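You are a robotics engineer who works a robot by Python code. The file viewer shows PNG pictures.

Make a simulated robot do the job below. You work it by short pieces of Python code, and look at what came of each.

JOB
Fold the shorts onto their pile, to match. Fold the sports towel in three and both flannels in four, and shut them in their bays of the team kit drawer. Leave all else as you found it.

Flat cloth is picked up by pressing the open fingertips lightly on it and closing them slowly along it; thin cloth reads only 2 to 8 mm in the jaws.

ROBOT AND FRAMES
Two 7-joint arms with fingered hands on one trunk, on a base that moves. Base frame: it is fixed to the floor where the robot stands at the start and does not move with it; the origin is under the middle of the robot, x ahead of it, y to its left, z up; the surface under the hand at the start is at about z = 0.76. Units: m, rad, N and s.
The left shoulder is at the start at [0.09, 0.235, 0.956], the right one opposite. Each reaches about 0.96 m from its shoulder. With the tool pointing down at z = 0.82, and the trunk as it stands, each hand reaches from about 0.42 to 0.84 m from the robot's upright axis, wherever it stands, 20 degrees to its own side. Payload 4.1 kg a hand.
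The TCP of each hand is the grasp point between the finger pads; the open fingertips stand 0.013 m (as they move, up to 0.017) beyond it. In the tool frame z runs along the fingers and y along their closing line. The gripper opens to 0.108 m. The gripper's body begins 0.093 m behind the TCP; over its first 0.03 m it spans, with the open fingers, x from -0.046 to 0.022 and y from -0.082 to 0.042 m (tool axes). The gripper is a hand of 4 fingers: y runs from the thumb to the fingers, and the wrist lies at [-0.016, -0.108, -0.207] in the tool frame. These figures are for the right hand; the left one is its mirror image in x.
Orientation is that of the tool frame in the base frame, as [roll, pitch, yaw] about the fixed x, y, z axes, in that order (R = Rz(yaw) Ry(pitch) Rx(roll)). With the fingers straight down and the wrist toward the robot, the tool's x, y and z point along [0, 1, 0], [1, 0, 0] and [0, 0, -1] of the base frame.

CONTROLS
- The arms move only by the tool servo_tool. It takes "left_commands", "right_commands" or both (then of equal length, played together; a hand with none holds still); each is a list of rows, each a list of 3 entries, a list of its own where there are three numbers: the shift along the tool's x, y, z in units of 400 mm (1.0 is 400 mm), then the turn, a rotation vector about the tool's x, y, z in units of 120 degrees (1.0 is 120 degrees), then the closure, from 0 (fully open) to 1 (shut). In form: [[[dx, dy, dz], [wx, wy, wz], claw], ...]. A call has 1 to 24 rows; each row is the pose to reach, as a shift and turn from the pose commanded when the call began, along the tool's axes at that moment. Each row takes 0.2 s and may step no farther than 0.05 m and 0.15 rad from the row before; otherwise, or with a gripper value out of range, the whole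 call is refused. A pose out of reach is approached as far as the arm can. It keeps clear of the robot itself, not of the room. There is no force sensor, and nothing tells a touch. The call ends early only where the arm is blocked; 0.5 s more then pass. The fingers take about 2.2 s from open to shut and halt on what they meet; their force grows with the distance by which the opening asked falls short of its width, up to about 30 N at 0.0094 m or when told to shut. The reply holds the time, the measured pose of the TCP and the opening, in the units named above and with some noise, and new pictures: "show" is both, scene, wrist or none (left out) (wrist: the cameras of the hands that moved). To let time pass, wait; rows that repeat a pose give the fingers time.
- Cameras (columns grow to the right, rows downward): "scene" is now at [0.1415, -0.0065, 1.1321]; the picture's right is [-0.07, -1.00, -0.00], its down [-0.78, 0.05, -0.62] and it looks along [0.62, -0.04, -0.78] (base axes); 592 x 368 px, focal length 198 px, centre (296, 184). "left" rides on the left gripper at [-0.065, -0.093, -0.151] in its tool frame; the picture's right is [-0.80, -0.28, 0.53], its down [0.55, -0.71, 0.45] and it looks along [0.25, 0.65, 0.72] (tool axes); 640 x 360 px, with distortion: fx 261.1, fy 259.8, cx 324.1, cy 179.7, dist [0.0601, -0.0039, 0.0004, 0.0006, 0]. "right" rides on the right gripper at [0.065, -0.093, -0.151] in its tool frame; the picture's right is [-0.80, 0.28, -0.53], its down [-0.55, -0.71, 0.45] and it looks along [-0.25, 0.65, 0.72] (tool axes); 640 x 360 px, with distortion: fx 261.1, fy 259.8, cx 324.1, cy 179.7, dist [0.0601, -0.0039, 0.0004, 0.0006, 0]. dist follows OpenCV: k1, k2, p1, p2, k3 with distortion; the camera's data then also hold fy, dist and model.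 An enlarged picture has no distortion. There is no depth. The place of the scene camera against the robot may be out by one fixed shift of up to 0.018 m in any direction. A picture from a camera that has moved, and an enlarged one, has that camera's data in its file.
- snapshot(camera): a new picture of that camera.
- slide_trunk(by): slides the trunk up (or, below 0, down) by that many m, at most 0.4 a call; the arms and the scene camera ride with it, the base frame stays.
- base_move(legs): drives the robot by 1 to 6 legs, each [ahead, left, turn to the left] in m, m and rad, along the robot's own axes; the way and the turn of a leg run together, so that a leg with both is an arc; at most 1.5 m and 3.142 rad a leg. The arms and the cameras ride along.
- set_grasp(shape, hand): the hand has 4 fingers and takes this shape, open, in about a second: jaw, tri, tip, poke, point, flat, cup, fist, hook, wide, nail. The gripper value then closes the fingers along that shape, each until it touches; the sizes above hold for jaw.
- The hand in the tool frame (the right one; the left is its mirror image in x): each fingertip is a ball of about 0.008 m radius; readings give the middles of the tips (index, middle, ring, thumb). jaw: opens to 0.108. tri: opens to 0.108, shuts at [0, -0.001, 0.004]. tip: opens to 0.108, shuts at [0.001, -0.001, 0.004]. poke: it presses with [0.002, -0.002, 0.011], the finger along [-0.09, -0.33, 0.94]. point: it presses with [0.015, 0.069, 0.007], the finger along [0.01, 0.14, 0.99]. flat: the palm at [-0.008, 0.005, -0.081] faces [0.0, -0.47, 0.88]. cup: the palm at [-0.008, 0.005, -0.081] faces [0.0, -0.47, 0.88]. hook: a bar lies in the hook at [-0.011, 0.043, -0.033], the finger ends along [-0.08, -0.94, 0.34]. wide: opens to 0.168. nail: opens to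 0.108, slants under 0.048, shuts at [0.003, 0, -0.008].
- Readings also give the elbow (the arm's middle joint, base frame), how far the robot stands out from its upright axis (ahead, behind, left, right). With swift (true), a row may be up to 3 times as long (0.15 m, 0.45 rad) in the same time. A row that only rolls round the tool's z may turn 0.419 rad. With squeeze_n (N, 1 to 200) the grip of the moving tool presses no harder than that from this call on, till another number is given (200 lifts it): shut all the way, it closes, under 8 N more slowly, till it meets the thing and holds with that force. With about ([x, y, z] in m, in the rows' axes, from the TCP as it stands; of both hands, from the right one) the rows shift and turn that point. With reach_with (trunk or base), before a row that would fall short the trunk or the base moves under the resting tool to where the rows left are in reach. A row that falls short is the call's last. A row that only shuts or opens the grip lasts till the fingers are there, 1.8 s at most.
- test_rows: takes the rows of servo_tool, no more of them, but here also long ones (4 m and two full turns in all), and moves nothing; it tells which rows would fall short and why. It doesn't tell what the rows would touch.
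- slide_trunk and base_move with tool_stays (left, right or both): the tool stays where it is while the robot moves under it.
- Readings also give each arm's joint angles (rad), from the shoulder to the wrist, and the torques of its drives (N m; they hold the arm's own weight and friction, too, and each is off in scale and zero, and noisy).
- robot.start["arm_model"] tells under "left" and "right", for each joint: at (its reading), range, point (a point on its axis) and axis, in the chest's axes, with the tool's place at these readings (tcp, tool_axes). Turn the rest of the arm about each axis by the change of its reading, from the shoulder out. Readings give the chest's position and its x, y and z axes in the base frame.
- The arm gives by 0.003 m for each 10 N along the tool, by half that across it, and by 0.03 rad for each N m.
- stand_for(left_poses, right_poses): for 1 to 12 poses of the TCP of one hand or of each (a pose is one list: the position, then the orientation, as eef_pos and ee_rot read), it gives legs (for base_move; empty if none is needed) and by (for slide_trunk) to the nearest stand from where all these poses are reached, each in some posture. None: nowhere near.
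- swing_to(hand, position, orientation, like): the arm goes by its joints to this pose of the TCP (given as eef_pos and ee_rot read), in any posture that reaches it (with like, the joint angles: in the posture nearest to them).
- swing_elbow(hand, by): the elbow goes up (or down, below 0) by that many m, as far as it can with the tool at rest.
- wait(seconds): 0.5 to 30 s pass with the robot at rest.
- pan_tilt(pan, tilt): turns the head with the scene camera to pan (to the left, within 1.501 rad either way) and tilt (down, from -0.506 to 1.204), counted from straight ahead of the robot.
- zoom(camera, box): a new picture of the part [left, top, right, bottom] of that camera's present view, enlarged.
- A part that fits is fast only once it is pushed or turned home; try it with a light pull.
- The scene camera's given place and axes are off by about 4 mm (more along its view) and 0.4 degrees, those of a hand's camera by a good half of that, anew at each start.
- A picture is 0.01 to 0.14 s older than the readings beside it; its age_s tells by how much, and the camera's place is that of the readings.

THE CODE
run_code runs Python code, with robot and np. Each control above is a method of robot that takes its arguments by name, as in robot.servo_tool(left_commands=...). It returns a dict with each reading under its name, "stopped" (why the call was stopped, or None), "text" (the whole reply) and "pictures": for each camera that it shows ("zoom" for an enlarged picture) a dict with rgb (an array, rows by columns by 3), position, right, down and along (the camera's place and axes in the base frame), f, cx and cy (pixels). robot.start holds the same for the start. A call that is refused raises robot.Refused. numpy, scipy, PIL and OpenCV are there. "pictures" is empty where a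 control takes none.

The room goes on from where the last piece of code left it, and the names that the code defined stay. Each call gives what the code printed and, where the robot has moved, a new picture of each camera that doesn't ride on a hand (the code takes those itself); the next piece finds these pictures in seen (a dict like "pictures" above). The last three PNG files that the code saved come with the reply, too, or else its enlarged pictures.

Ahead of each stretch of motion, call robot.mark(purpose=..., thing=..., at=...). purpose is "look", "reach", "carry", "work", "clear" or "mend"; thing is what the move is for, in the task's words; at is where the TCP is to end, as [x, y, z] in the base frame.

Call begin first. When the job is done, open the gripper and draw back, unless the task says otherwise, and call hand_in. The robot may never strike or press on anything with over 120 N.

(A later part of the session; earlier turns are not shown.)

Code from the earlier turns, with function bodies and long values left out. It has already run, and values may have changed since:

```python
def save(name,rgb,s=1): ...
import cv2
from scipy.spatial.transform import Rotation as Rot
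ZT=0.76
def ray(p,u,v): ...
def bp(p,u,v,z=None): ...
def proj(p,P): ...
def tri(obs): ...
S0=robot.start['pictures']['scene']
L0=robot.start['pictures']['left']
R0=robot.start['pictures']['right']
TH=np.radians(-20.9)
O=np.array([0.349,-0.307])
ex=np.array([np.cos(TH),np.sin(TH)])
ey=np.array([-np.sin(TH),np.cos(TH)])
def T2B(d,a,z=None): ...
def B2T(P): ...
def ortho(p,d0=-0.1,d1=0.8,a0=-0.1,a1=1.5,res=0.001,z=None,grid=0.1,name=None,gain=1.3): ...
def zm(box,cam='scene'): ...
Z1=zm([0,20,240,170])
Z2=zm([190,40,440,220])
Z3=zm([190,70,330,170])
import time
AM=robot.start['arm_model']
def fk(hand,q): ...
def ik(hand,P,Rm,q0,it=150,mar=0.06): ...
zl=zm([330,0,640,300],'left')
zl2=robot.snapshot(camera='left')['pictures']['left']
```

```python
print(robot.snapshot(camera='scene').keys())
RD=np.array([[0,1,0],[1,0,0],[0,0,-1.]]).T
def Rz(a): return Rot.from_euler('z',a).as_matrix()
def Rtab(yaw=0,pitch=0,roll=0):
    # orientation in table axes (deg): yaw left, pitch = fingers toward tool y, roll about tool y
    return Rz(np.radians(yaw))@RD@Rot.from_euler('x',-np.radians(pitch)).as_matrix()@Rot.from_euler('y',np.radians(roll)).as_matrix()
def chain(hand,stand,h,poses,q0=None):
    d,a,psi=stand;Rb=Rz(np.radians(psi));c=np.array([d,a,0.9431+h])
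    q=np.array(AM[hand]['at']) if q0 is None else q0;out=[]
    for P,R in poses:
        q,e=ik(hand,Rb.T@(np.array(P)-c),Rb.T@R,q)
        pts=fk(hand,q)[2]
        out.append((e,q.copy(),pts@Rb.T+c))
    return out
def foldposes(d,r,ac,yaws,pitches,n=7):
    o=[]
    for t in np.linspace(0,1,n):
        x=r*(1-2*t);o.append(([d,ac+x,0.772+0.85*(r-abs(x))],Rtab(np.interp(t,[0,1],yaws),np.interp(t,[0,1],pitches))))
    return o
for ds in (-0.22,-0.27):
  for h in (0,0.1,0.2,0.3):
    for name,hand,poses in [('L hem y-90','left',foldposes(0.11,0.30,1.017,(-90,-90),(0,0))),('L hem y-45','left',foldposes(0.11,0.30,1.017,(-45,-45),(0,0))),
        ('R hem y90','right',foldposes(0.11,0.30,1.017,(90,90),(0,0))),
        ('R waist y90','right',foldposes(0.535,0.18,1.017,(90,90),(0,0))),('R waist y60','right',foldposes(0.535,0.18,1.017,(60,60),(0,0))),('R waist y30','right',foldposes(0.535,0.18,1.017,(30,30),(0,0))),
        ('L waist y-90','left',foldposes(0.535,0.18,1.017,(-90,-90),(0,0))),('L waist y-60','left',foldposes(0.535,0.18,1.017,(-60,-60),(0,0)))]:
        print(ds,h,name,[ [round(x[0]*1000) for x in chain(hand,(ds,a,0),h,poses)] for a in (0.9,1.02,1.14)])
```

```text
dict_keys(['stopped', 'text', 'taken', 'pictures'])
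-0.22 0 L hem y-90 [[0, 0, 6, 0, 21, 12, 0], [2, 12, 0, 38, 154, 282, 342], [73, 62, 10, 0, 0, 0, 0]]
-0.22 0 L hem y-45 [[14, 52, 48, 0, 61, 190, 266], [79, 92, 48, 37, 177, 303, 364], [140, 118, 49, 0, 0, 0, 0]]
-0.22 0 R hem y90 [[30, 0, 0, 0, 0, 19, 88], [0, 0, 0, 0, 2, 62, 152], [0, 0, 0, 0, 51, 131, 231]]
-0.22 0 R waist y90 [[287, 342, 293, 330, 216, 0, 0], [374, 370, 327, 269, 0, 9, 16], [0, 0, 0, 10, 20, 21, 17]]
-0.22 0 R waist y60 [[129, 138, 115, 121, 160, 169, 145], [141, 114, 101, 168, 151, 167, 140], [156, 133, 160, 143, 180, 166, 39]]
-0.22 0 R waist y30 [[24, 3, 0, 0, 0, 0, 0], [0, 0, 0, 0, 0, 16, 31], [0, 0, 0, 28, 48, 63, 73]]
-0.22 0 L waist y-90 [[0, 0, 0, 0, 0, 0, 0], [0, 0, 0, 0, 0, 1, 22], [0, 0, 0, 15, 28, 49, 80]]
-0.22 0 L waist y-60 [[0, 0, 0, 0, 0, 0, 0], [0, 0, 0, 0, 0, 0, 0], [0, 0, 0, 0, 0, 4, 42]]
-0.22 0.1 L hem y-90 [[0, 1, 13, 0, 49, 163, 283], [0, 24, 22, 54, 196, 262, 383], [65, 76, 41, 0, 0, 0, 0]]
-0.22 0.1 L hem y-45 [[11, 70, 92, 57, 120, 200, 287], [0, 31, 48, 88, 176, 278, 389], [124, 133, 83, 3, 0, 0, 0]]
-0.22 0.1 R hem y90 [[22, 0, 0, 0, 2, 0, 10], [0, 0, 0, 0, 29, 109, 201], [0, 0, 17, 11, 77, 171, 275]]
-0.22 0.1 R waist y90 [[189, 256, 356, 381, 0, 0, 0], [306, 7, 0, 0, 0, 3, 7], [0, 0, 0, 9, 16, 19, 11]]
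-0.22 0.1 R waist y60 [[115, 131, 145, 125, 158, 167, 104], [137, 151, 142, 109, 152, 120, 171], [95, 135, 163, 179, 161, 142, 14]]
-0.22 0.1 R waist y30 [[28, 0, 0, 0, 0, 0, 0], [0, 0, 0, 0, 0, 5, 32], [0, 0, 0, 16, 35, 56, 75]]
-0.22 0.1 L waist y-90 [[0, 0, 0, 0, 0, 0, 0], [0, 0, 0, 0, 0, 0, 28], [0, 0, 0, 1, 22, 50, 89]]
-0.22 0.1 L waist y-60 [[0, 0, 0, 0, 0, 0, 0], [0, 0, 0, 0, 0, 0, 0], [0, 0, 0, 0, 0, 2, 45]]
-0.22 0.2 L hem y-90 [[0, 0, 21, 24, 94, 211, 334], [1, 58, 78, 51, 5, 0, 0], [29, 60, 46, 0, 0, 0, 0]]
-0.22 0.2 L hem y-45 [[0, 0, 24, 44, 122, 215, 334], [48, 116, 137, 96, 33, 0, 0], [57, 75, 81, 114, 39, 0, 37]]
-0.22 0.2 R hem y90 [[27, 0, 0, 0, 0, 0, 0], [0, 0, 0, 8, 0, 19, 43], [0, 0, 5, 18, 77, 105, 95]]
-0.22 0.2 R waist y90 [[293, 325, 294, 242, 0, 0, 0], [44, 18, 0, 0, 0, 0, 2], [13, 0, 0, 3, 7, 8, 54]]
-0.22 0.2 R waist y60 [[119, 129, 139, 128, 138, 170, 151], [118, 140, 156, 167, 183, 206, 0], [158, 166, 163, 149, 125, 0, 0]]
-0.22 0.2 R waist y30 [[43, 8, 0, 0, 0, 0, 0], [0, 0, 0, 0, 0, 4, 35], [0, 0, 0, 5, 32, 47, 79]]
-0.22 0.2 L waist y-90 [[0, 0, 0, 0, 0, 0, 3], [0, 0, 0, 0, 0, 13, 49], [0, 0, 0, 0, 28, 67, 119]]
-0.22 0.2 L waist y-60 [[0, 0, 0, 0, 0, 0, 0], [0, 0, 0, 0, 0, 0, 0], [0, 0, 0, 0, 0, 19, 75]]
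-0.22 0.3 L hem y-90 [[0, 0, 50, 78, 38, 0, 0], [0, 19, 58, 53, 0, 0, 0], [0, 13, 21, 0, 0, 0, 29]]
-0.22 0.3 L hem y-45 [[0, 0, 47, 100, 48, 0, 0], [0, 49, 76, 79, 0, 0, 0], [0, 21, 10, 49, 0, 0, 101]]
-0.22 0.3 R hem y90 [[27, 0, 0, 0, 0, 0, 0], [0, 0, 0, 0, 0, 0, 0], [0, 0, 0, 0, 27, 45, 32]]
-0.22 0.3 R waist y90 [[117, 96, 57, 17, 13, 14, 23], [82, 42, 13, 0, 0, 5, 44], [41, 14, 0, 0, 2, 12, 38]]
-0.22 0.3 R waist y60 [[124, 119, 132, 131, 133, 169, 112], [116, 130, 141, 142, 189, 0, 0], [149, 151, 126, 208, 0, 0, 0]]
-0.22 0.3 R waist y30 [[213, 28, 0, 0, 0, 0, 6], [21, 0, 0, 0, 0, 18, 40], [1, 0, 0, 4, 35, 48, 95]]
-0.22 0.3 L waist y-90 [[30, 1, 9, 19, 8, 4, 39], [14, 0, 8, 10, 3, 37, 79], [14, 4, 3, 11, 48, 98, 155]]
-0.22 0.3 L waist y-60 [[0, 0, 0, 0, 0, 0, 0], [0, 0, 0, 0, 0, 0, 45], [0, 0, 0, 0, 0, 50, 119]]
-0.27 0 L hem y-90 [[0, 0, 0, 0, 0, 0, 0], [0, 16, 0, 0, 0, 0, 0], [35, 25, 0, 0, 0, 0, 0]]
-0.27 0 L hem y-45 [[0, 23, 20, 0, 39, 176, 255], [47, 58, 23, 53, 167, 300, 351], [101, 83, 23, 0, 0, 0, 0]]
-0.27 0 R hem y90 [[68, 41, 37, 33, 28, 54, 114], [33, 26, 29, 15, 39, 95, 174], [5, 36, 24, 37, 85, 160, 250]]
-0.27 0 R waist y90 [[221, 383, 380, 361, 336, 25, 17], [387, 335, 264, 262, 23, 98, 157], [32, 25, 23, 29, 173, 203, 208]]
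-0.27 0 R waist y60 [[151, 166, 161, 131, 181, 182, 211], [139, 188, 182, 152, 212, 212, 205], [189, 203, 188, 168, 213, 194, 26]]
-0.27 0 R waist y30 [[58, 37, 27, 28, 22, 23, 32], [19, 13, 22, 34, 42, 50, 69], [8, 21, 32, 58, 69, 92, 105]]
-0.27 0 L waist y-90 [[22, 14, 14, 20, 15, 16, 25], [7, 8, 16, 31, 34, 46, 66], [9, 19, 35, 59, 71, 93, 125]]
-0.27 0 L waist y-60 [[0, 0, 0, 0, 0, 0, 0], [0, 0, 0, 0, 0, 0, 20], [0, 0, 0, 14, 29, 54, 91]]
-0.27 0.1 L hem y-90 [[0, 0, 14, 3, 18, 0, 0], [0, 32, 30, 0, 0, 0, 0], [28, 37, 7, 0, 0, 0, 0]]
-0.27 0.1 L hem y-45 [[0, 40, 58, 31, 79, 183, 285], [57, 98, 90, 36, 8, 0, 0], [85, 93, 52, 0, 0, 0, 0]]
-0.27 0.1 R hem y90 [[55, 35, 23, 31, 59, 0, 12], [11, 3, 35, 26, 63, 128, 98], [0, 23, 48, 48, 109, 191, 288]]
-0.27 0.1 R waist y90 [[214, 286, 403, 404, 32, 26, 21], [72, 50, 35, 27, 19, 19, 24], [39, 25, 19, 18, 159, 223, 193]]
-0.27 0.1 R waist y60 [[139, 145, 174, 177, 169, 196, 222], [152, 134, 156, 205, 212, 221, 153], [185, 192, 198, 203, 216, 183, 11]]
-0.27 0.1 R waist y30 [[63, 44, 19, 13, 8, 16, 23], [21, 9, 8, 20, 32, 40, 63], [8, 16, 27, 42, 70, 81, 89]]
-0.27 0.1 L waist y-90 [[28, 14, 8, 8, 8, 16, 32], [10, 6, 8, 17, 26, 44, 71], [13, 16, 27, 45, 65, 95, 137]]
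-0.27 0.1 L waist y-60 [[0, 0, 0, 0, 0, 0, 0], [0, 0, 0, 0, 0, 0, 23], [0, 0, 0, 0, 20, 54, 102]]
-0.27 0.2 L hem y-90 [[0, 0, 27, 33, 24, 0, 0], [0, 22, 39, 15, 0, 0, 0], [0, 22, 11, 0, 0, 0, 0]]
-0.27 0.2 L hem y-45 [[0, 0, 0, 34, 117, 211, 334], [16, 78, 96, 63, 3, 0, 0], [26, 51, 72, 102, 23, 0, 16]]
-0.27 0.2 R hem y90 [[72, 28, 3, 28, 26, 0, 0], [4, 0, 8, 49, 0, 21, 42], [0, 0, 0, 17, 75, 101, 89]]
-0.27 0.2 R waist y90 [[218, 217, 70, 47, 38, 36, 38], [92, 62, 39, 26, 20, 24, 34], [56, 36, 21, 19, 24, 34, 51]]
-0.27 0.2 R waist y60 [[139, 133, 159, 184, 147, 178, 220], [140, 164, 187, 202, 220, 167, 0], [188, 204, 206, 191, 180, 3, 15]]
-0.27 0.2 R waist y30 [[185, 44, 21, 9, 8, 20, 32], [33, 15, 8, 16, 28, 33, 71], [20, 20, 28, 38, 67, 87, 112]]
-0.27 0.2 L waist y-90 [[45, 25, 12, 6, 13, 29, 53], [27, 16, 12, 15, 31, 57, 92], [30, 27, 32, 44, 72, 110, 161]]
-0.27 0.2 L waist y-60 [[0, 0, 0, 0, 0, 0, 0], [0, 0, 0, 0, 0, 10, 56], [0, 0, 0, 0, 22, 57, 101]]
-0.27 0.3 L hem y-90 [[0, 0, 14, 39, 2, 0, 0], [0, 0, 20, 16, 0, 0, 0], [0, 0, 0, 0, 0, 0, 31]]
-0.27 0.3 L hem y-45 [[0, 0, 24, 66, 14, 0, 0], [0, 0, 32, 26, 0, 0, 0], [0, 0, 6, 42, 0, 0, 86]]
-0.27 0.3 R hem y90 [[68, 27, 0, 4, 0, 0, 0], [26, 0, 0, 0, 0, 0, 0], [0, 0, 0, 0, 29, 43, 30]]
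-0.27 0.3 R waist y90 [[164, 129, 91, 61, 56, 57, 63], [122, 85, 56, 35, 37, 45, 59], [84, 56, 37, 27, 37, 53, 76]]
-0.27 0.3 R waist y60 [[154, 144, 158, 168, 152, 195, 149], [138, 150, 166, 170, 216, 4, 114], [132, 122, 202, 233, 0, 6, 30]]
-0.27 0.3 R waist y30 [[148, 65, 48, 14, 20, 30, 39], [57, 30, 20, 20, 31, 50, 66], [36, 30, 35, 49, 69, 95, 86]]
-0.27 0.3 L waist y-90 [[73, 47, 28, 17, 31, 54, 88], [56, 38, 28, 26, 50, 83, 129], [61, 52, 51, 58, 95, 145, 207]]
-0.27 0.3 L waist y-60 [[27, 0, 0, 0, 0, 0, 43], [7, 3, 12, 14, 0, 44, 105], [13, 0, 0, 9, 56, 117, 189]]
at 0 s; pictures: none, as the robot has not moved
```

```python
def rodr(a,th):
    K=np.array([[0,-a[2],a[1]],[a[2],0,-a[0]],[-a[1],a[0],0]])
    return np.eye(3)+np.sin(th)[:,None,None]*K+(1-np.cos(th))[:,None,None]*(K@K)
def fkb(hand,Q):
    m=AM[hand];N=len(Q);R=np.tile(np.eye(3),(N,1,1));t=np.zeros((N,3));pts=np.zeros((N,7,3));axs=np.zeros((N,7,3))
    for i in range(7):
        a=np.array(m['axis'][i]);a=a/np.linalg.norm(a);p=np.array(m['point'][i])
        pts[:,i]=R@p+t;axs[:,i]=R@a
        Ri=rodr(a,Q[:,i]-m['at'][i])
        t=np.einsum('nij,nj->ni',R,p-Ri@p)+t;R=R@Ri
    return R@np.array(m['tcp'])+t,R@np.array(m['tool_axes']).T,pts,axs
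def ikb(hand,P,Rm,Q,it=60,mar=0.08):
    rg=np.array(AM[hand]['range']);lo=rg[:,0]+mar;hi=rg[:,1]-mar;Q=np.clip(Q,lo,hi)
    for k in range(it):
        p,R,pts,axs=fkb(hand,Q)
        e=np.concatenate([P-p,0.3*Rot.from_matrix(Rm@R.transpose(0,2,1)).as_rotvec()],1)
        J=np.concatenate([np.cross(axs,p[:,None]-pts),0.3*axs],2).transpose(0,2,1)
        w=np.ones_like(Q)
        for _ in range(2):
            Jw=J*w[:,None]
            dq=np.einsum('nji,nj->ni',Jw,np.linalg.solve(Jw@Jw.transpose(0,2,1)+2e-4*np.eye(6),e[...,None])[...,0])
            w[((Q<=lo+1e-6)&(dq<0))|((Q>=hi-1e-6)&(dq>0))]=0
        dq*=np.minimum(1,0.3/np.maximum(1e-9,np.abs(dq).max(1)))[:,None]
        Q=np.clip(Q+dq,lo,hi)
    return Q,np.linalg.norm(e,axis=1),pts
rng=np.random.default_rng(0)
def seeds(n,br):
    Q=np.stack([rng.uniform(-0.3,2.2,n),rng.uniform(0,1.8,n),rng.uniform(-1.6,1.0,n),rng.uniform(0.8,2.3,n),rng.uniform(0,2.2,n),-rng.uniform(0.5,1.8,n),rng.uniform(-0.5,2.5,n)],1)
    if br=='B': Q[:,4]-=np.pi;Q[:,5]*=-1;Q[:,6]-=np.pi
    return Q
def reach(hand,stand,h,poses,br='A',n=16,full=False):
    d,a,psi=stand;Rb=Rz(np.radians(psi));c=np.array([d,a,0.9431+h])
    P=np.repeat(np.array([Rb.T@(np.array(p)-c) for p,R in poses]),n,0);Rm=np.repeat(np.array([Rb.T@R for p,R in poses]),n,0)
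    Q,e,pts=ikb(hand,P,Rm,seeds(len(P),br))
    ok=(Q[:,5]<0) if br=='A' else (Q[:,5]>0)
    e=np.where(ok&(pts[:,3,2]+c[2]>0.86),e,9).reshape(-1,n)
    if full: return Q.reshape(-1,n,7),e,(pts@Rb.T+c).reshape(-1,n,7,3)
    return [int(x*1000) for x in e.min(1)]
t0=time.time()
for ds in (-0.24,):
  for h in (0.1,0.2,0.3):
    for name,hand,poses in [('hem y-90','left',foldposes(0.11,0.30,1.017,(-90,-90),(0,0))),('hem y-60','left',foldposes(0.11,0.30,1.017,(-60,-60),(0,0))),
        ('waist y-90','left',foldposes(0.535,0.18,1.017,(-90,-90),(0,0))),('waist y-60','left',foldposes(0.535,0.18,1.017,(-60,-60),(0,0))),
        ('hem y90','right',foldposes(0.11,0.30,1.017,(90,90),(0,0))),('waist y90','right',foldposes(0.535,0.18,1.017,(90,90),(0,0))),('waist y60','right',foldposes(0.535,0.18,1.017,(60,60),(0,0)))]:
        print(ds,h,hand,name,[reach(hand,(ds,a,0),h,poses,br) for br in 'AB' for a in (0.95,1.05)])
print(time.time()-t0)
```

```text
-0.24 0.1 left hem y-90 [[0, 0, 9, 0, 4, 0, 0], [0, 20, 31, 5, 0, 0, 0], [141, 0, 0, 0, 0, 0, 0], [0, 0, 0, 0, 0, 0, 0]]
-0.24 0.1 left hem y-60 [[0, 0, 56, 32, 62, 0, 0], [31, 71, 71, 26, 0, 0, 0], [0, 62, 0, 0, 0, 0, 0], [0, 6, 0, 0, 0, 0, 0]]
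-0.24 0.1 left waist y-90 [[0, 0, 0, 0, 0, 0, 18], [0, 0, 0, 0, 7, 26, 53], [0, 9000, 0, 0, 0, 7, 23], [0, 232, 0, 5, 15, 185, 54]]
-0.24 0.1 left waist y-60 [[0, 0, 0, 0, 0, 0, 0], [0, 0, 0, 0, 0, 0, 10], [0, 0, 0, 0, 114, 0, 0], [0, 0, 0, 121, 0, 98, 19]]
-0.24 0.1 right hem y90 [[0, 0, 0, 0, 24, 30, 1], [0, 0, 15, 3, 58, 35, 0], [7, 0, 0, 0, 0, 93, 0], [0, 0, 0, 0, 0, 115, 0]]
-0.24 0.1 right waist y90 [[67, 35, 17, 2, 0, 0, 0], [28, 5, 0, 0, 0, 0, 0], [66, 43, 23, 10, 0, 0, 0], [33, 13, 3, 0, 0, 0, 0]]
-0.24 0.1 right waist y60 [[27, 0, 0, 0, 0, 0, 0], [0, 0, 0, 0, 0, 0, 0], [30, 3, 0, 0, 126, 0, 132], [0, 105, 0, 142, 0, 132, 0]]
-0.24 0.2 left hem y-90 [[0, 0, 22, 37, 33, 0, 0], [7, 25, 38, 31, 0, 0, 0], [9000, 0, 115, 0, 3, 0, 0], [0, 0, 0, 0, 0, 0, 0]]
-0.24 0.2 left hem y-60 [[0, 30, 72, 78, 12, 0, 0], [0, 20, 57, 64, 0, 0, 0], [9000, 0, 2, 0, 0, 0, 0], [0, 5, 10, 0, 0, 0, 0]]
-0.24 0.2 left waist y-90 [[7, 0, 0, 0, 0, 9, 33], [0, 0, 0, 0, 12, 38, 70], [16, 0, 0, 0, 1, 15, 38], [9000, 9000, 9000, 1, 18, 40, 69]]
-0.24 0.2 left waist y-60 [[0, 0, 0, 0, 0, 0, 0], [0, 0, 0, 0, 0, 0, 33], [0, 0, 0, 0, 0, 0, 99], [0, 110, 0, 0, 100, 97, 32]]
-0.24 0.2 right hem y90 [[0, 0, 0, 0, 0, 12, 0], [0, 0, 0, 27, 33, 1, 0], [0, 0, 0, 0, 0, 0, 0], [0, 0, 0, 0, 0, 0, 0]]
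-0.24 0.2 right waist y90 [[80, 51, 20, 0, 0, 0, 0], [45, 17, 0, 0, 0, 0, 2], [81, 51, 27, 7, 0, 1, 7], [47, 23, 2, 9000, 0, 0, 10]]
-0.24 0.2 right waist y60 [[50, 3, 0, 0, 0, 0, 0], [0, 0, 0, 0, 0, 0, 0], [46, 13, 101, 0, 113, 111, 115], [7, 0, 102, 0, 0, 0, 0]]
-0.24 0.3 left hem y-90 [[0, 0, 48, 37, 0, 0, 0], [0, 0, 0, 0, 0, 0, 0], [0, 0, 60, 0, 0, 0, 0], [0, 0, 0, 0, 0, 0, 0]]
-0.24 0.3 left hem y-60 [[0, 0, 33, 55, 0, 0, 0], [0, 0, 32, 60, 0, 0, 0], [0, 0, 0, 10, 0, 0, 0], [0, 0, 0, 0, 0, 0, 0]]
-0.24 0.3 left waist y-90 [[34, 13, 0, 0, 6, 30, 59], [28, 13, 3, 3, 27, 56, 104], [42, 20, 3, 0, 14, 36, 63], [33, 18, 12, 9000, 33, 60, 94]]
-0.24 0.3 left waist y-60 [[0, 0, 0, 0, 0, 0, 25], [0, 0, 0, 0, 0, 22, 72], [9000, 9000, 0, 107, 100, 0, 25], [9000, 107, 118, 0, 0, 103, 114]]
-0.24 0.3 right hem y90 [[0, 0, 0, 15, 0, 0, 0], [0, 0, 0, 55, 5, 0, 0], [0, 0, 0, 0, 0, 0, 0], [0, 0, 0, 0, 0, 0, 0]]
-0.24 0.3 right waist y90 [[110, 68, 39, 12, 9, 15, 27], [77, 37, 14, 0, 0, 12, 30], [106, 70, 41, 18, 16, 21, 32], [72, 9000, 19, 1, 4, 18, 36]]
-0.24 0.3 right waist y60 [[75, 36, 0, 0, 0, 0, 0], [36, 0, 0, 0, 0, 0, 0], [121, 103, 0, 0, 117, 121, 0], [36, 2, 105, 104, 0, 0, 0]]
25.18744421005249
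at 0 s; pictures: none, as the robot has not moved
```

```python
for stand,h in [((-0.27,1.0,30),0.35),((-0.27,0.96,30),0.3),((-0.30,0.96,35),0.3),((-0.27,0.98,20),0.3)]:
    for name,hand,poses in [('hem y-90','left',foldposes(0.12,0.30,1.017,(-90,-90),(0,0))),('hem y-70','left',foldposes(0.12,0.30,1.017,(-70,-70),(0,20))),
        ('waist y90','right',foldposes(0.525,0.18,1.017,(90,90),(0,0))),('waist y70','right',foldposes(0.525,0.18,1.017,(70,70),(0,0)))]:
        print(stand,h,hand,name,[reach(hand,stand,h,poses,br,n=24) for br in 'AB'])
```

```text
(-0.27, 1.0, 30) 0.35 left hem y-90 [[0, 0, 0, 0, 0, 0, 93], [0, 0, 0, 0, 0, 0, 97]]
(-0.27, 1.0, 30) 0.35 left hem y-70 [[0, 0, 0, 0, 0, 0, 10], [0, 0, 0, 0, 0, 0, 30]]
(-0.27, 1.0, 30) 0.35 right waist y90 [[17, 0, 0, 0, 0, 0, 0], [21, 562, 9000, 0, 0, 0, 0]]
(-0.27, 1.0, 30) 0.35 right waist y70 [[0, 0, 0, 0, 0, 0, 0], [0, 0, 0, 9000, 9000, 0, 9000]]
(-0.27, 0.96, 30) 0.3 left hem y-90 [[0, 0, 0, 0, 0, 0, 40], [0, 0, 0, 0, 0, 0, 46]]
(-0.27, 0.96, 30) 0.3 left hem y-70 [[0, 0, 0, 0, 0, 0, 0], [0, 9000, 9000, 0, 0, 0, 0]]
(-0.27, 0.96, 30) 0.3 right waist y90 [[9, 0, 0, 0, 0, 0, 0], [15, 9000, 9000, 9000, 0, 9000, 0]]
(-0.27, 0.96, 30) 0.3 right waist y70 [[0, 0, 0, 0, 0, 0, 0], [91, 0, 84, 90, 9000, 0, 9000]]
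(-0.3, 0.96, 35) 0.3 left hem y-90 [[0, 0, 0, 0, 0, 0, 68], [0, 0, 0, 0, 0, 0, 79]]
(-0.3, 0.96, 35) 0.3 left hem y-70 [[0, 0, 0, 0, 0, 0, 1], [0, 0, 0, 0, 0, 0, 15]]
(-0.3, 0.96, 35) 0.3 right waist y90 [[18, 0, 0, 0, 0, 0, 0], [9000, 0, 9000, 0, 9000, 0, 0]]
(-0.3, 0.96, 35) 0.3 right waist y70 [[0, 0, 0, 0, 0, 0, 0], [0, 0, 0, 98, 0, 0, 9000]]
(-0.27, 0.98, 20) 0.3 left hem y-90 [[0, 0, 0, 0, 0, 0, 0], [0, 0, 0, 0, 0, 0, 0]]
(-0.27, 0.98, 20) 0.3 left hem y-70 [[0, 0, 0, 0, 0, 0, 0], [0, 0, 0, 0, 0, 0, 0]]
(-0.27, 0.98, 20) 0.3 right waist y90 [[39, 0, 0, 0, 0, 0, 0], [41, 5, 0, 0, 0, 0, 0]]
(-0.27, 0.98, 20) 0.3 right waist y70 [[7, 0, 0, 0, 0, 0, 0], [105, 99, 0, 0, 9000, 0, 0]]
at 0 s; pictures: none, as the robot has not moved
```

```python
robot.mark(purpose='reach',thing='shorts',at=[0.633,0.228,1.17])
r=robot.slide_trunk(by=0.3);print(r['text'])
S1=robot.snapshot(camera='scene')['pictures']['scene'];save('s1.png',S1['rgb'],2.5)
Zp=zm([190,100,400,230]); 
L1=robot.snapshot(camera='left')['pictures']['left'];R1=robot.snapshot(camera='right')['pictures']['right']
save('l1.png',L1['rgb'],2);save('r1.png',R1['rgb'],2)
```

```text
t: 4.3
left_eef_pos: [0.6356, 0.2285, 1.1709]
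left_ee_rot: [-3.138, -0.002, 1.572]
left_gripper_width: 0.1076
left_shape: jaw
left_fingertips: [[-0.0086, 0.0611, 0.0038], [0.0104, 0.061, 0.0039], [0.0279, 0.0615, -0.0005], [0.0071, -0.0605, 0.0014]]
left_joint angles: [1.185, 1.138, -0.794, 2.162, 1.105, -1.602, 1.185]
left_joint torques: [19.33, 8.63, 10.45, -0.11, -1.19, 0.44, -0.09]
left_elbow: [0.3503, 0.5179, 1.2561]
right_eef_pos: [0.5139, -0.3308, 1.0885]
right_ee_rot: [-3.139, -0.002, 1.571]
right_gripper_width: 0.1078
right_shape: jaw
right_fingertips: [[0.0089, 0.0609, 0.0035], [-0.0103, 0.0616, 0.004], [-0.0282, 0.0617, 0.0], [-0.0069, -0.061, 0.0017]]
right_joint angles: [0.555, 1.388, -0.197, 2.155, -1.946, 1.454, -2.367]
right_joint torques: [14.28, 15.05, 8.95, 0.98, 0.43, -0.67, 0.19]
right_elbow: [0.2039, -0.6003, 1.2115]
trunk travel left (down, up): [-0.75, 0.19]
robot x, y, heading: [0.0042, 0.0009, -0.002]
stands out: [0.717, 0.289, 0.591, 0.68]
chest position: [0.005, -0.0015, 1.243]
chest axes: [[1.0, 0.0, -0.0039], [0.0, 1.0, 0.0005], [0.0039, -0.0005, 1.0]]
head pan, tilt: [-0.068, 0.897]
at 4 s; pictures: scene, s1.png, l1.png, r1.png
```

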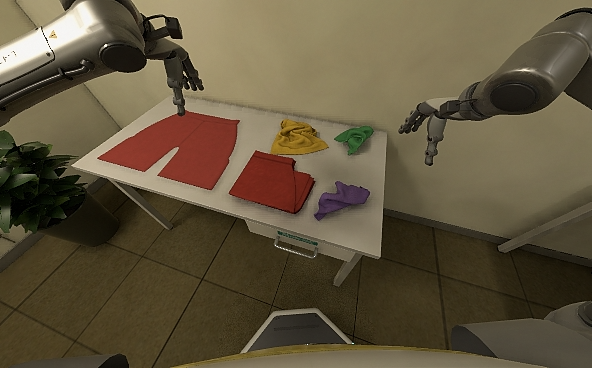

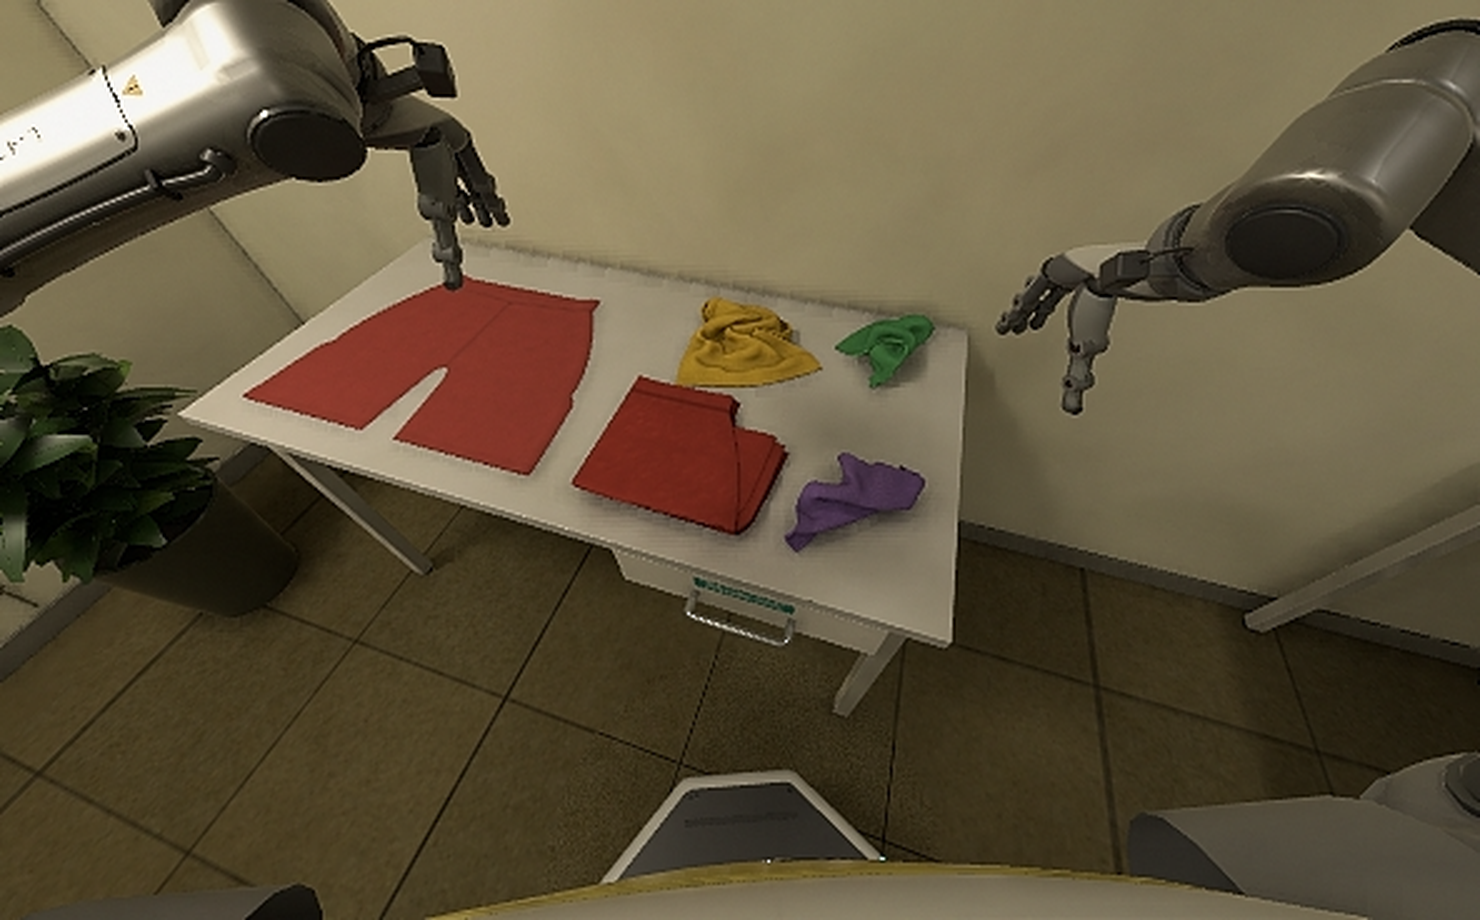

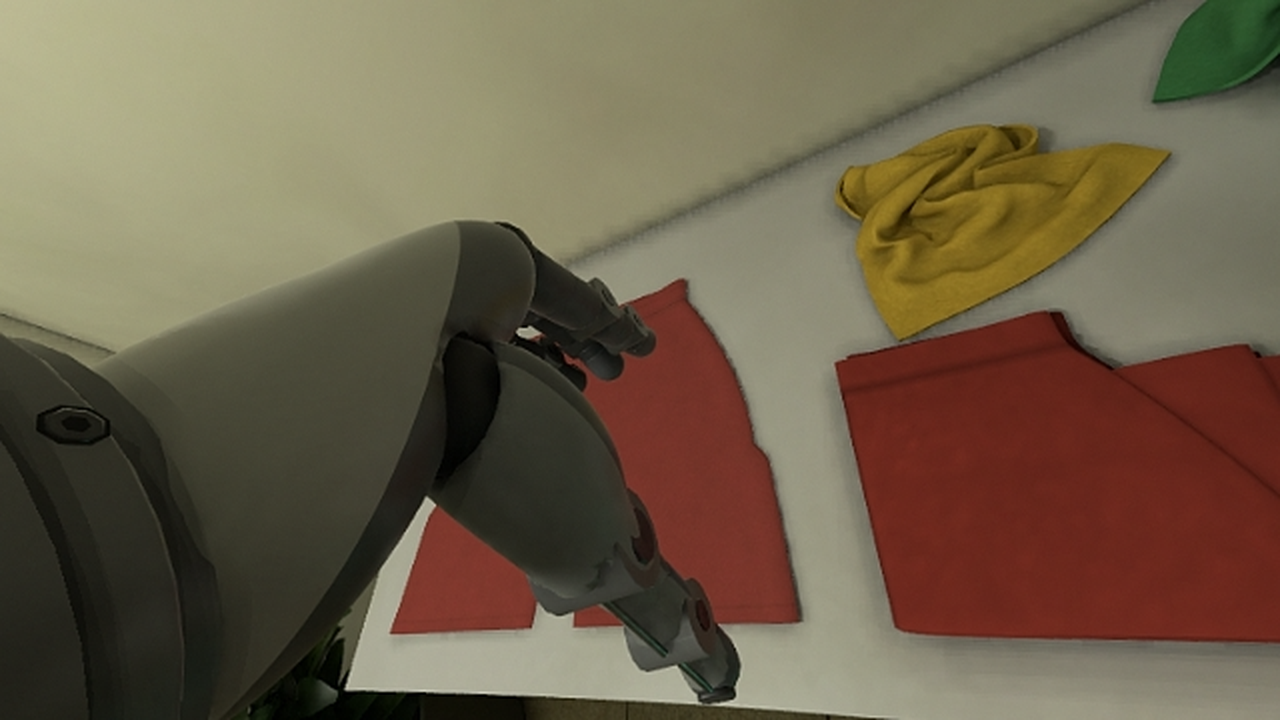

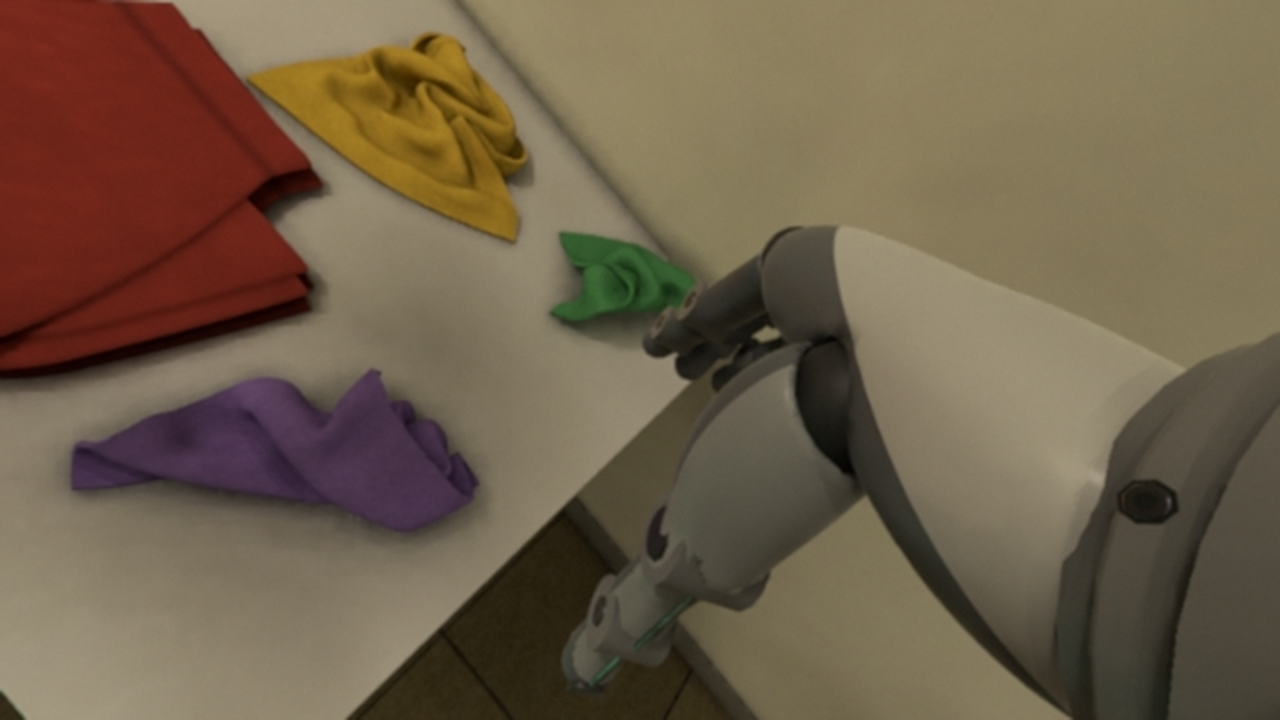

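```python
def s(p,u,v,k): return (p,(u+.5)/k-.5,(v+.5)/k-.5)
def tt(n,obs):
    X,e=tri(obs);print(n,np.round(B2T(X),4),[list(x) for x in e])
tt('fr',[s(S0,1067,521,2.5),s(S1,951,641,2.5)])
tt('br',[s(S0,1031,181,2.5),s(S1,968,329,2.5),s(R0,914,208,2)])
tt('fl',[s(S1,179,415,2.5),s(L1,346,689,2)])
tt('yl tip',[s(R1,516,240,2),s(L1,1172,152,2)])
tt('yl tip2',[s(R1,247,79,2),s(L1,901,340,2)])
tt('yl tip2 s',[s(R1,247,79,2),s(L1,901,340,2),s(S1,677,384,2.5)])
tt('green tip',[s(R1,559,233,2),s(L1,1153,101,2),s(R0,696,21,2)])
tt('shorts br',[s(L1,686,279,2),s(L0,557,132,2)])
tt('pile bl',[s(L1,836,363,2),s(L0,721,179,2)])
tt('pile fl',[s(L1,898,629,2),s(L0,757,568,2)])
tt('pile wr',[s(L1,1053,312,2),s(L0,1050,22,2),s(R1,307,161,2)])
tt('leaf',[s(S0,106,376,2.5),s(S1,221,460,2.5)])
tt('leaf2',[s(S0,80,346,2.5),s(S1,207,438,2.5)])
tt('handle l',[s(S0,664,506,2.5),s(S1,689,615,2.5)])
tt('handle r',[s(S0,803,548,2.5),s(S1,786,641,2.5)])
for z in (0.6,0.8,1.0): print([np.round(B2T(bp(S1,u/2.5,v/2.5,z)),2) for u,v in [(15,330),(190,392),(10,580),(85,580)]])
Za=zm([60,90,260,210]);ortho(Za,a0=0.55,a1=1.5,name='o1.png')
```

```text
fr [-0.0085  0.0053  0.7698] [[np.float64(0.2), np.float64(0.1)], [np.float64(-0.1), np.float64(-0.1)]]
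br [ 0.7158 -0.0041  0.7534] [[np.float64(-1.5), np.float64(2.0)], [np.float64(-0.8), np.float64(-0.0)], [np.float64(5.8), np.float64(-0.4)]]
fl [-4.000e-04  1.378e+00  7.728e-01] [[np.float64(-0.2), np.float64(-0.1)], [np.float64(0.3), np.float64(-0.0)]]
yl tip [0.4697 0.2763 0.7637] [[np.float64(-0.4), np.float64(0.3)], [np.float64(-0.1), np.float64(-0.6)]]
yl tip2 [0.3423 0.5386 0.7577] [[np.float64(0.1), np.float64(-0.0)], [np.float64(0.0), np.float64(0.0)]]
yl tip2 s [0.3416 0.5357 0.7653] [[np.float64(0.7), np.float64(-2.0)], [np.float64(0.8), np.float64(-1.7)], [np.float64(-0.4), np.float64(1.3)]]
green tip [0.5408 0.2655 0.7595] [[np.float64(0.1), np.float64(-0.3)], [np.float64(-0.4), np.float64(1.2)], [np.float64(1.0), np.float64(-0.0)]]
shorts br [0.5383 0.8038 0.7665] [[np.float64(-0.4), np.float64(0.3)], [np.float64(0.5), np.float64(-0.5)]]
pile bl [0.3191 0.606  0.7838] [[np.float64(0.0), np.float64(0.0)], [np.float64(0.0), np.float64(-0.0)]]
pile fl [0.0535 0.599  0.7939] [[np.float64(-0.0), np.float64(0.2)], [np.float64(0.1), np.float64(-0.2)]]
pile wr [0.3157 0.4151 0.7859] [[np.float64(-2.3), np.float64(0.3)], [np.float64(4.0), np.float64(-1.6)], [np.float64(0.1), np.float64(0.1)]]
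leaf [0.0751 1.7718 0.4003] [[np.float64(0.6), np.float64(-0.3)], [np.float64(-0.4), np.float64(0.3)]]
leaf2 [0.0891 1.7564 0.4767] [[np.float64(1.2), np.float64(-0.6)], [np.float64(-0.8), np.float64(0.5)]]
handle l [-0.054   0.3653  0.6993] [[np.float64(0.3), np.float64(-0.1)], [np.float64(-0.2), np.float64(0.1)]]
handle r [-0.0305  0.2167  0.6464] [[np.float64(0.5), np.float64(0.1)], [np.float64(-0.3), np.float64(-0.1)]]
[array([0.18, 2.41, 0.6 ]), array([0.14, 1.73, 0.6 ]), array([-0.32,  1.58,  0.6 ]), array([-0.28,  1.45,  0.6 ])]
[array([0.07, 1.88, 0.8 ]), array([0.04, 1.36, 0.8 ]), array([-0.31,  1.25,  0.8 ]), array([-0.28,  1.15,  0.8 ])]
[array([-0.05,  1.35,  1.  ]), array([-0.07,  1.  ,  1.  ]), array([-0.31,  0.92,  1.  ]), array([-0.29,  0.85,  1.  ])]
at 4 s; pictures: o1.png
```

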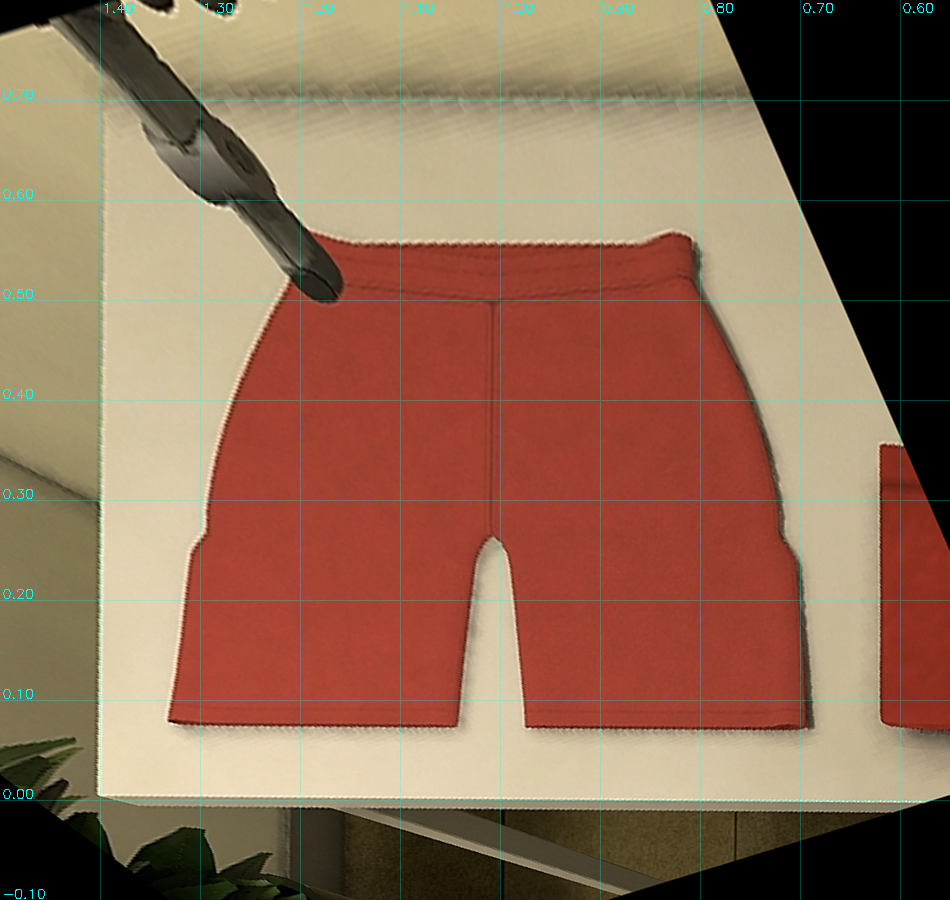

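```python
ST=dict(r)
LOG=[]
def upd(r):
    ST.update({k:v for k,v in r.items() if k!='pictures'});LOG.append({k:v for k,v in r.items() if k not in('pictures','text')})
    if r.get('stopped'): print('STOPPED:',r['stopped'])
    return r
def standT():
    x,y,h=ST['robot x, y, heading'];q=B2T([x,y]);return np.array([q[0],q[1],np.degrees(h-TH)])
def leg_to(d,a,psi,frm=None):
    f=standT() if frm is None else frm
    th=np.radians(psi-f[2]);v=np.array([d-f[0],a-f[1],0.])
    v=Rz(-(np.radians(f[2])+th/2))@v
    if abs(th)>1e-6: v=v/(np.sin(th/2)/(th/2))
    return [float(v[0]),float(v[1]),float(th)]
def RT(h): return Rz(-TH)@Rot.from_euler('xyz',ST[h+'_ee_rot']).as_matrix()
def PT(h): return B2T(ST[h+'_eef_pos'])
def ypr(R):
    e=Rot.from_matrix(R@RD.T).as_euler('ZYX',degrees=True)
    return np.round([e[0],-e[1],e[2]],1)
def show():
    print('t',ST['t'],'stand',np.round(standT(),3),'chest z',ST['chest position'][2])
    for h in('left','right'):
        print(h,np.round(PT(h),4),ypr(RT(h)),'w',ST[h+'_gripper_width'],'q',np.round(ST[h+'_joint angles'],2),'tq',np.round(ST[h+'_joint torques'],1))
print(ypr(Rtab(30,20,10)))
print(standT(),leg_to(-0.27,0.97,25))
robot.mark(purpose='reach',thing='shorts',at=list(T2B(0.2,1.4,1.17)))
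r=upd(robot.base_move(legs=[leg_to(-0.27,0.97,25)]));show()
r=upd(robot.pan_tilt(pan=np.radians(-22),tilt=0.92))
S2=r['pictures']['scene']
ortho(S2,name='o1.png')
```

```text
[30. 20. 10.]
[-0.43195333  0.1646383  20.78540844] [0.46259241207806145, 0.6790795140533927, 0.07355849933176757]
t 8.8 stand [-0.269  0.967 24.51 ] chest z 1.2425
left [0.2128 1.4348 1.1729] [24.3 -0.1  0.1] w 0.1076 q [ 1.19  1.14 -0.79  2.16  1.1  -1.6   1.19] tq [18.8  7.5  9.8 -0.8 -1.4  0.5 -0. ]
right [0.334  0.8733 1.0896] [24.2 -0.1  0.1] w 0.1078 q [ 0.56  1.39 -0.2   2.15 -1.94  1.45 -2.37] tq [14.8 14.2  8.4  0.6  0.4 -0.8  0.1]
at 10 s; pictures: scene, o1.png
```

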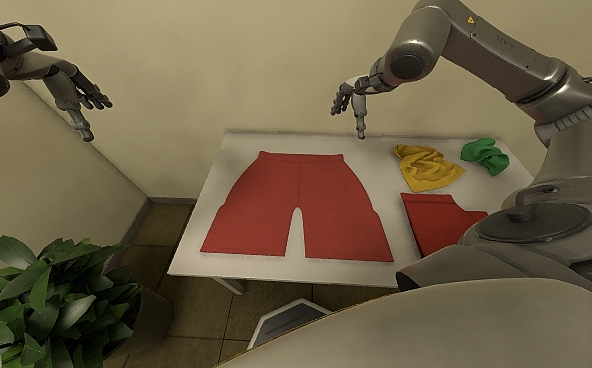

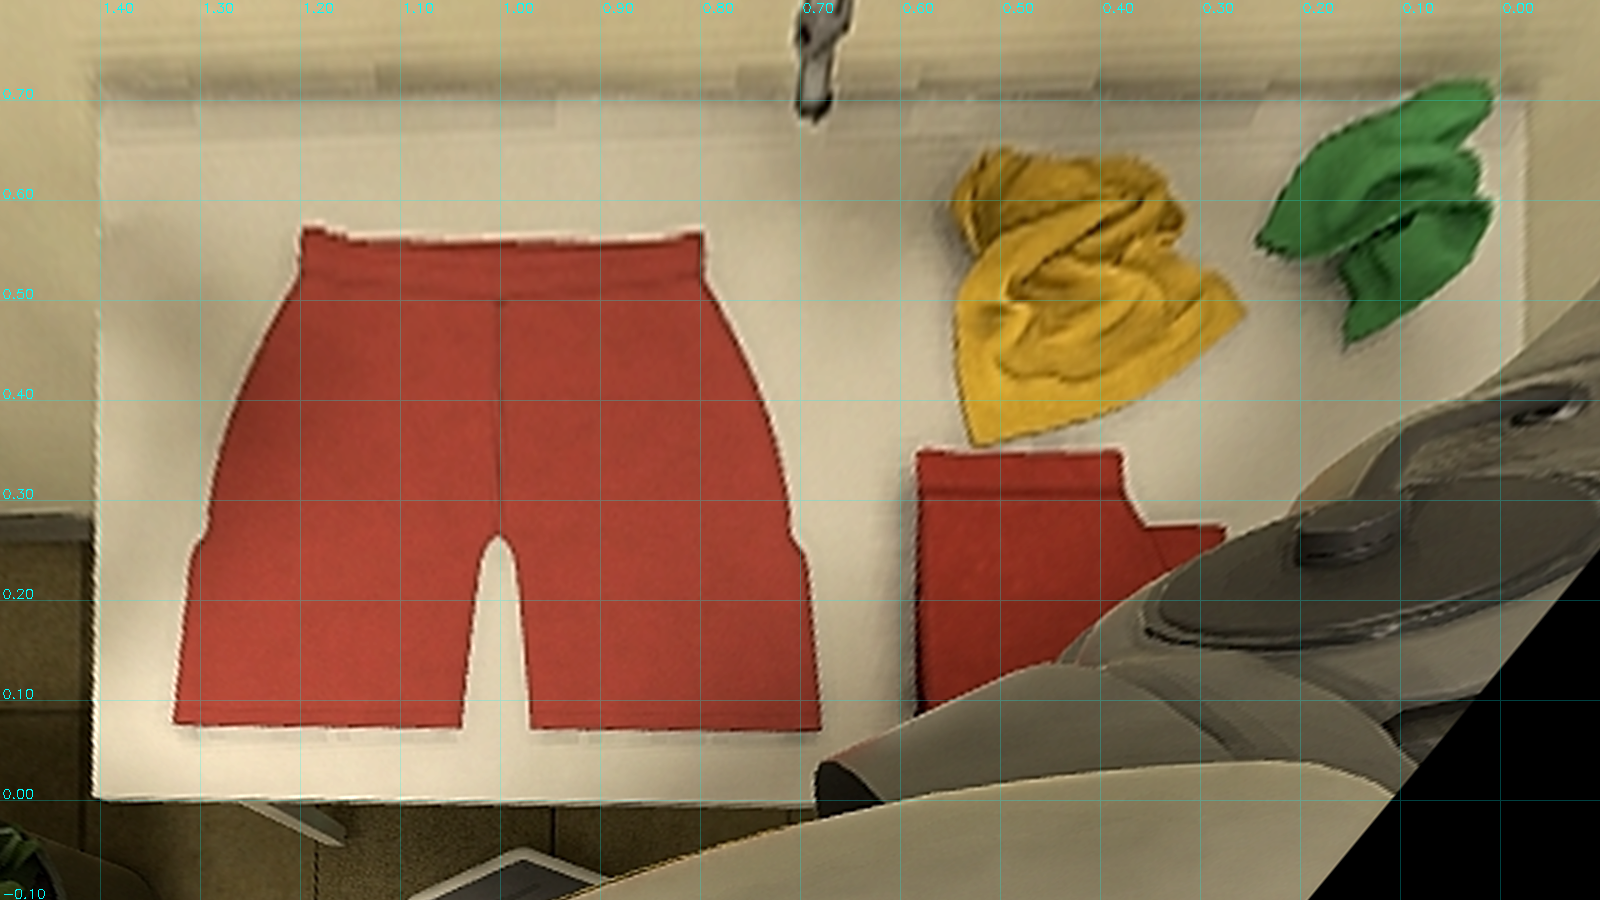

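```python
def snap(c='scene'): return robot.snapshot(camera=c)['pictures'][c]
L2=snap('left');R2=snap('right')
save('l1.png',L2['rgb'],2);save('r1.png',R2['rgb'],2)
Z4=zm([155,110,425,285]);save('z.png',Z4['rgb'],2.5)
```

```text
at 10 s; pictures: l1.png, r1.png, z.png
```

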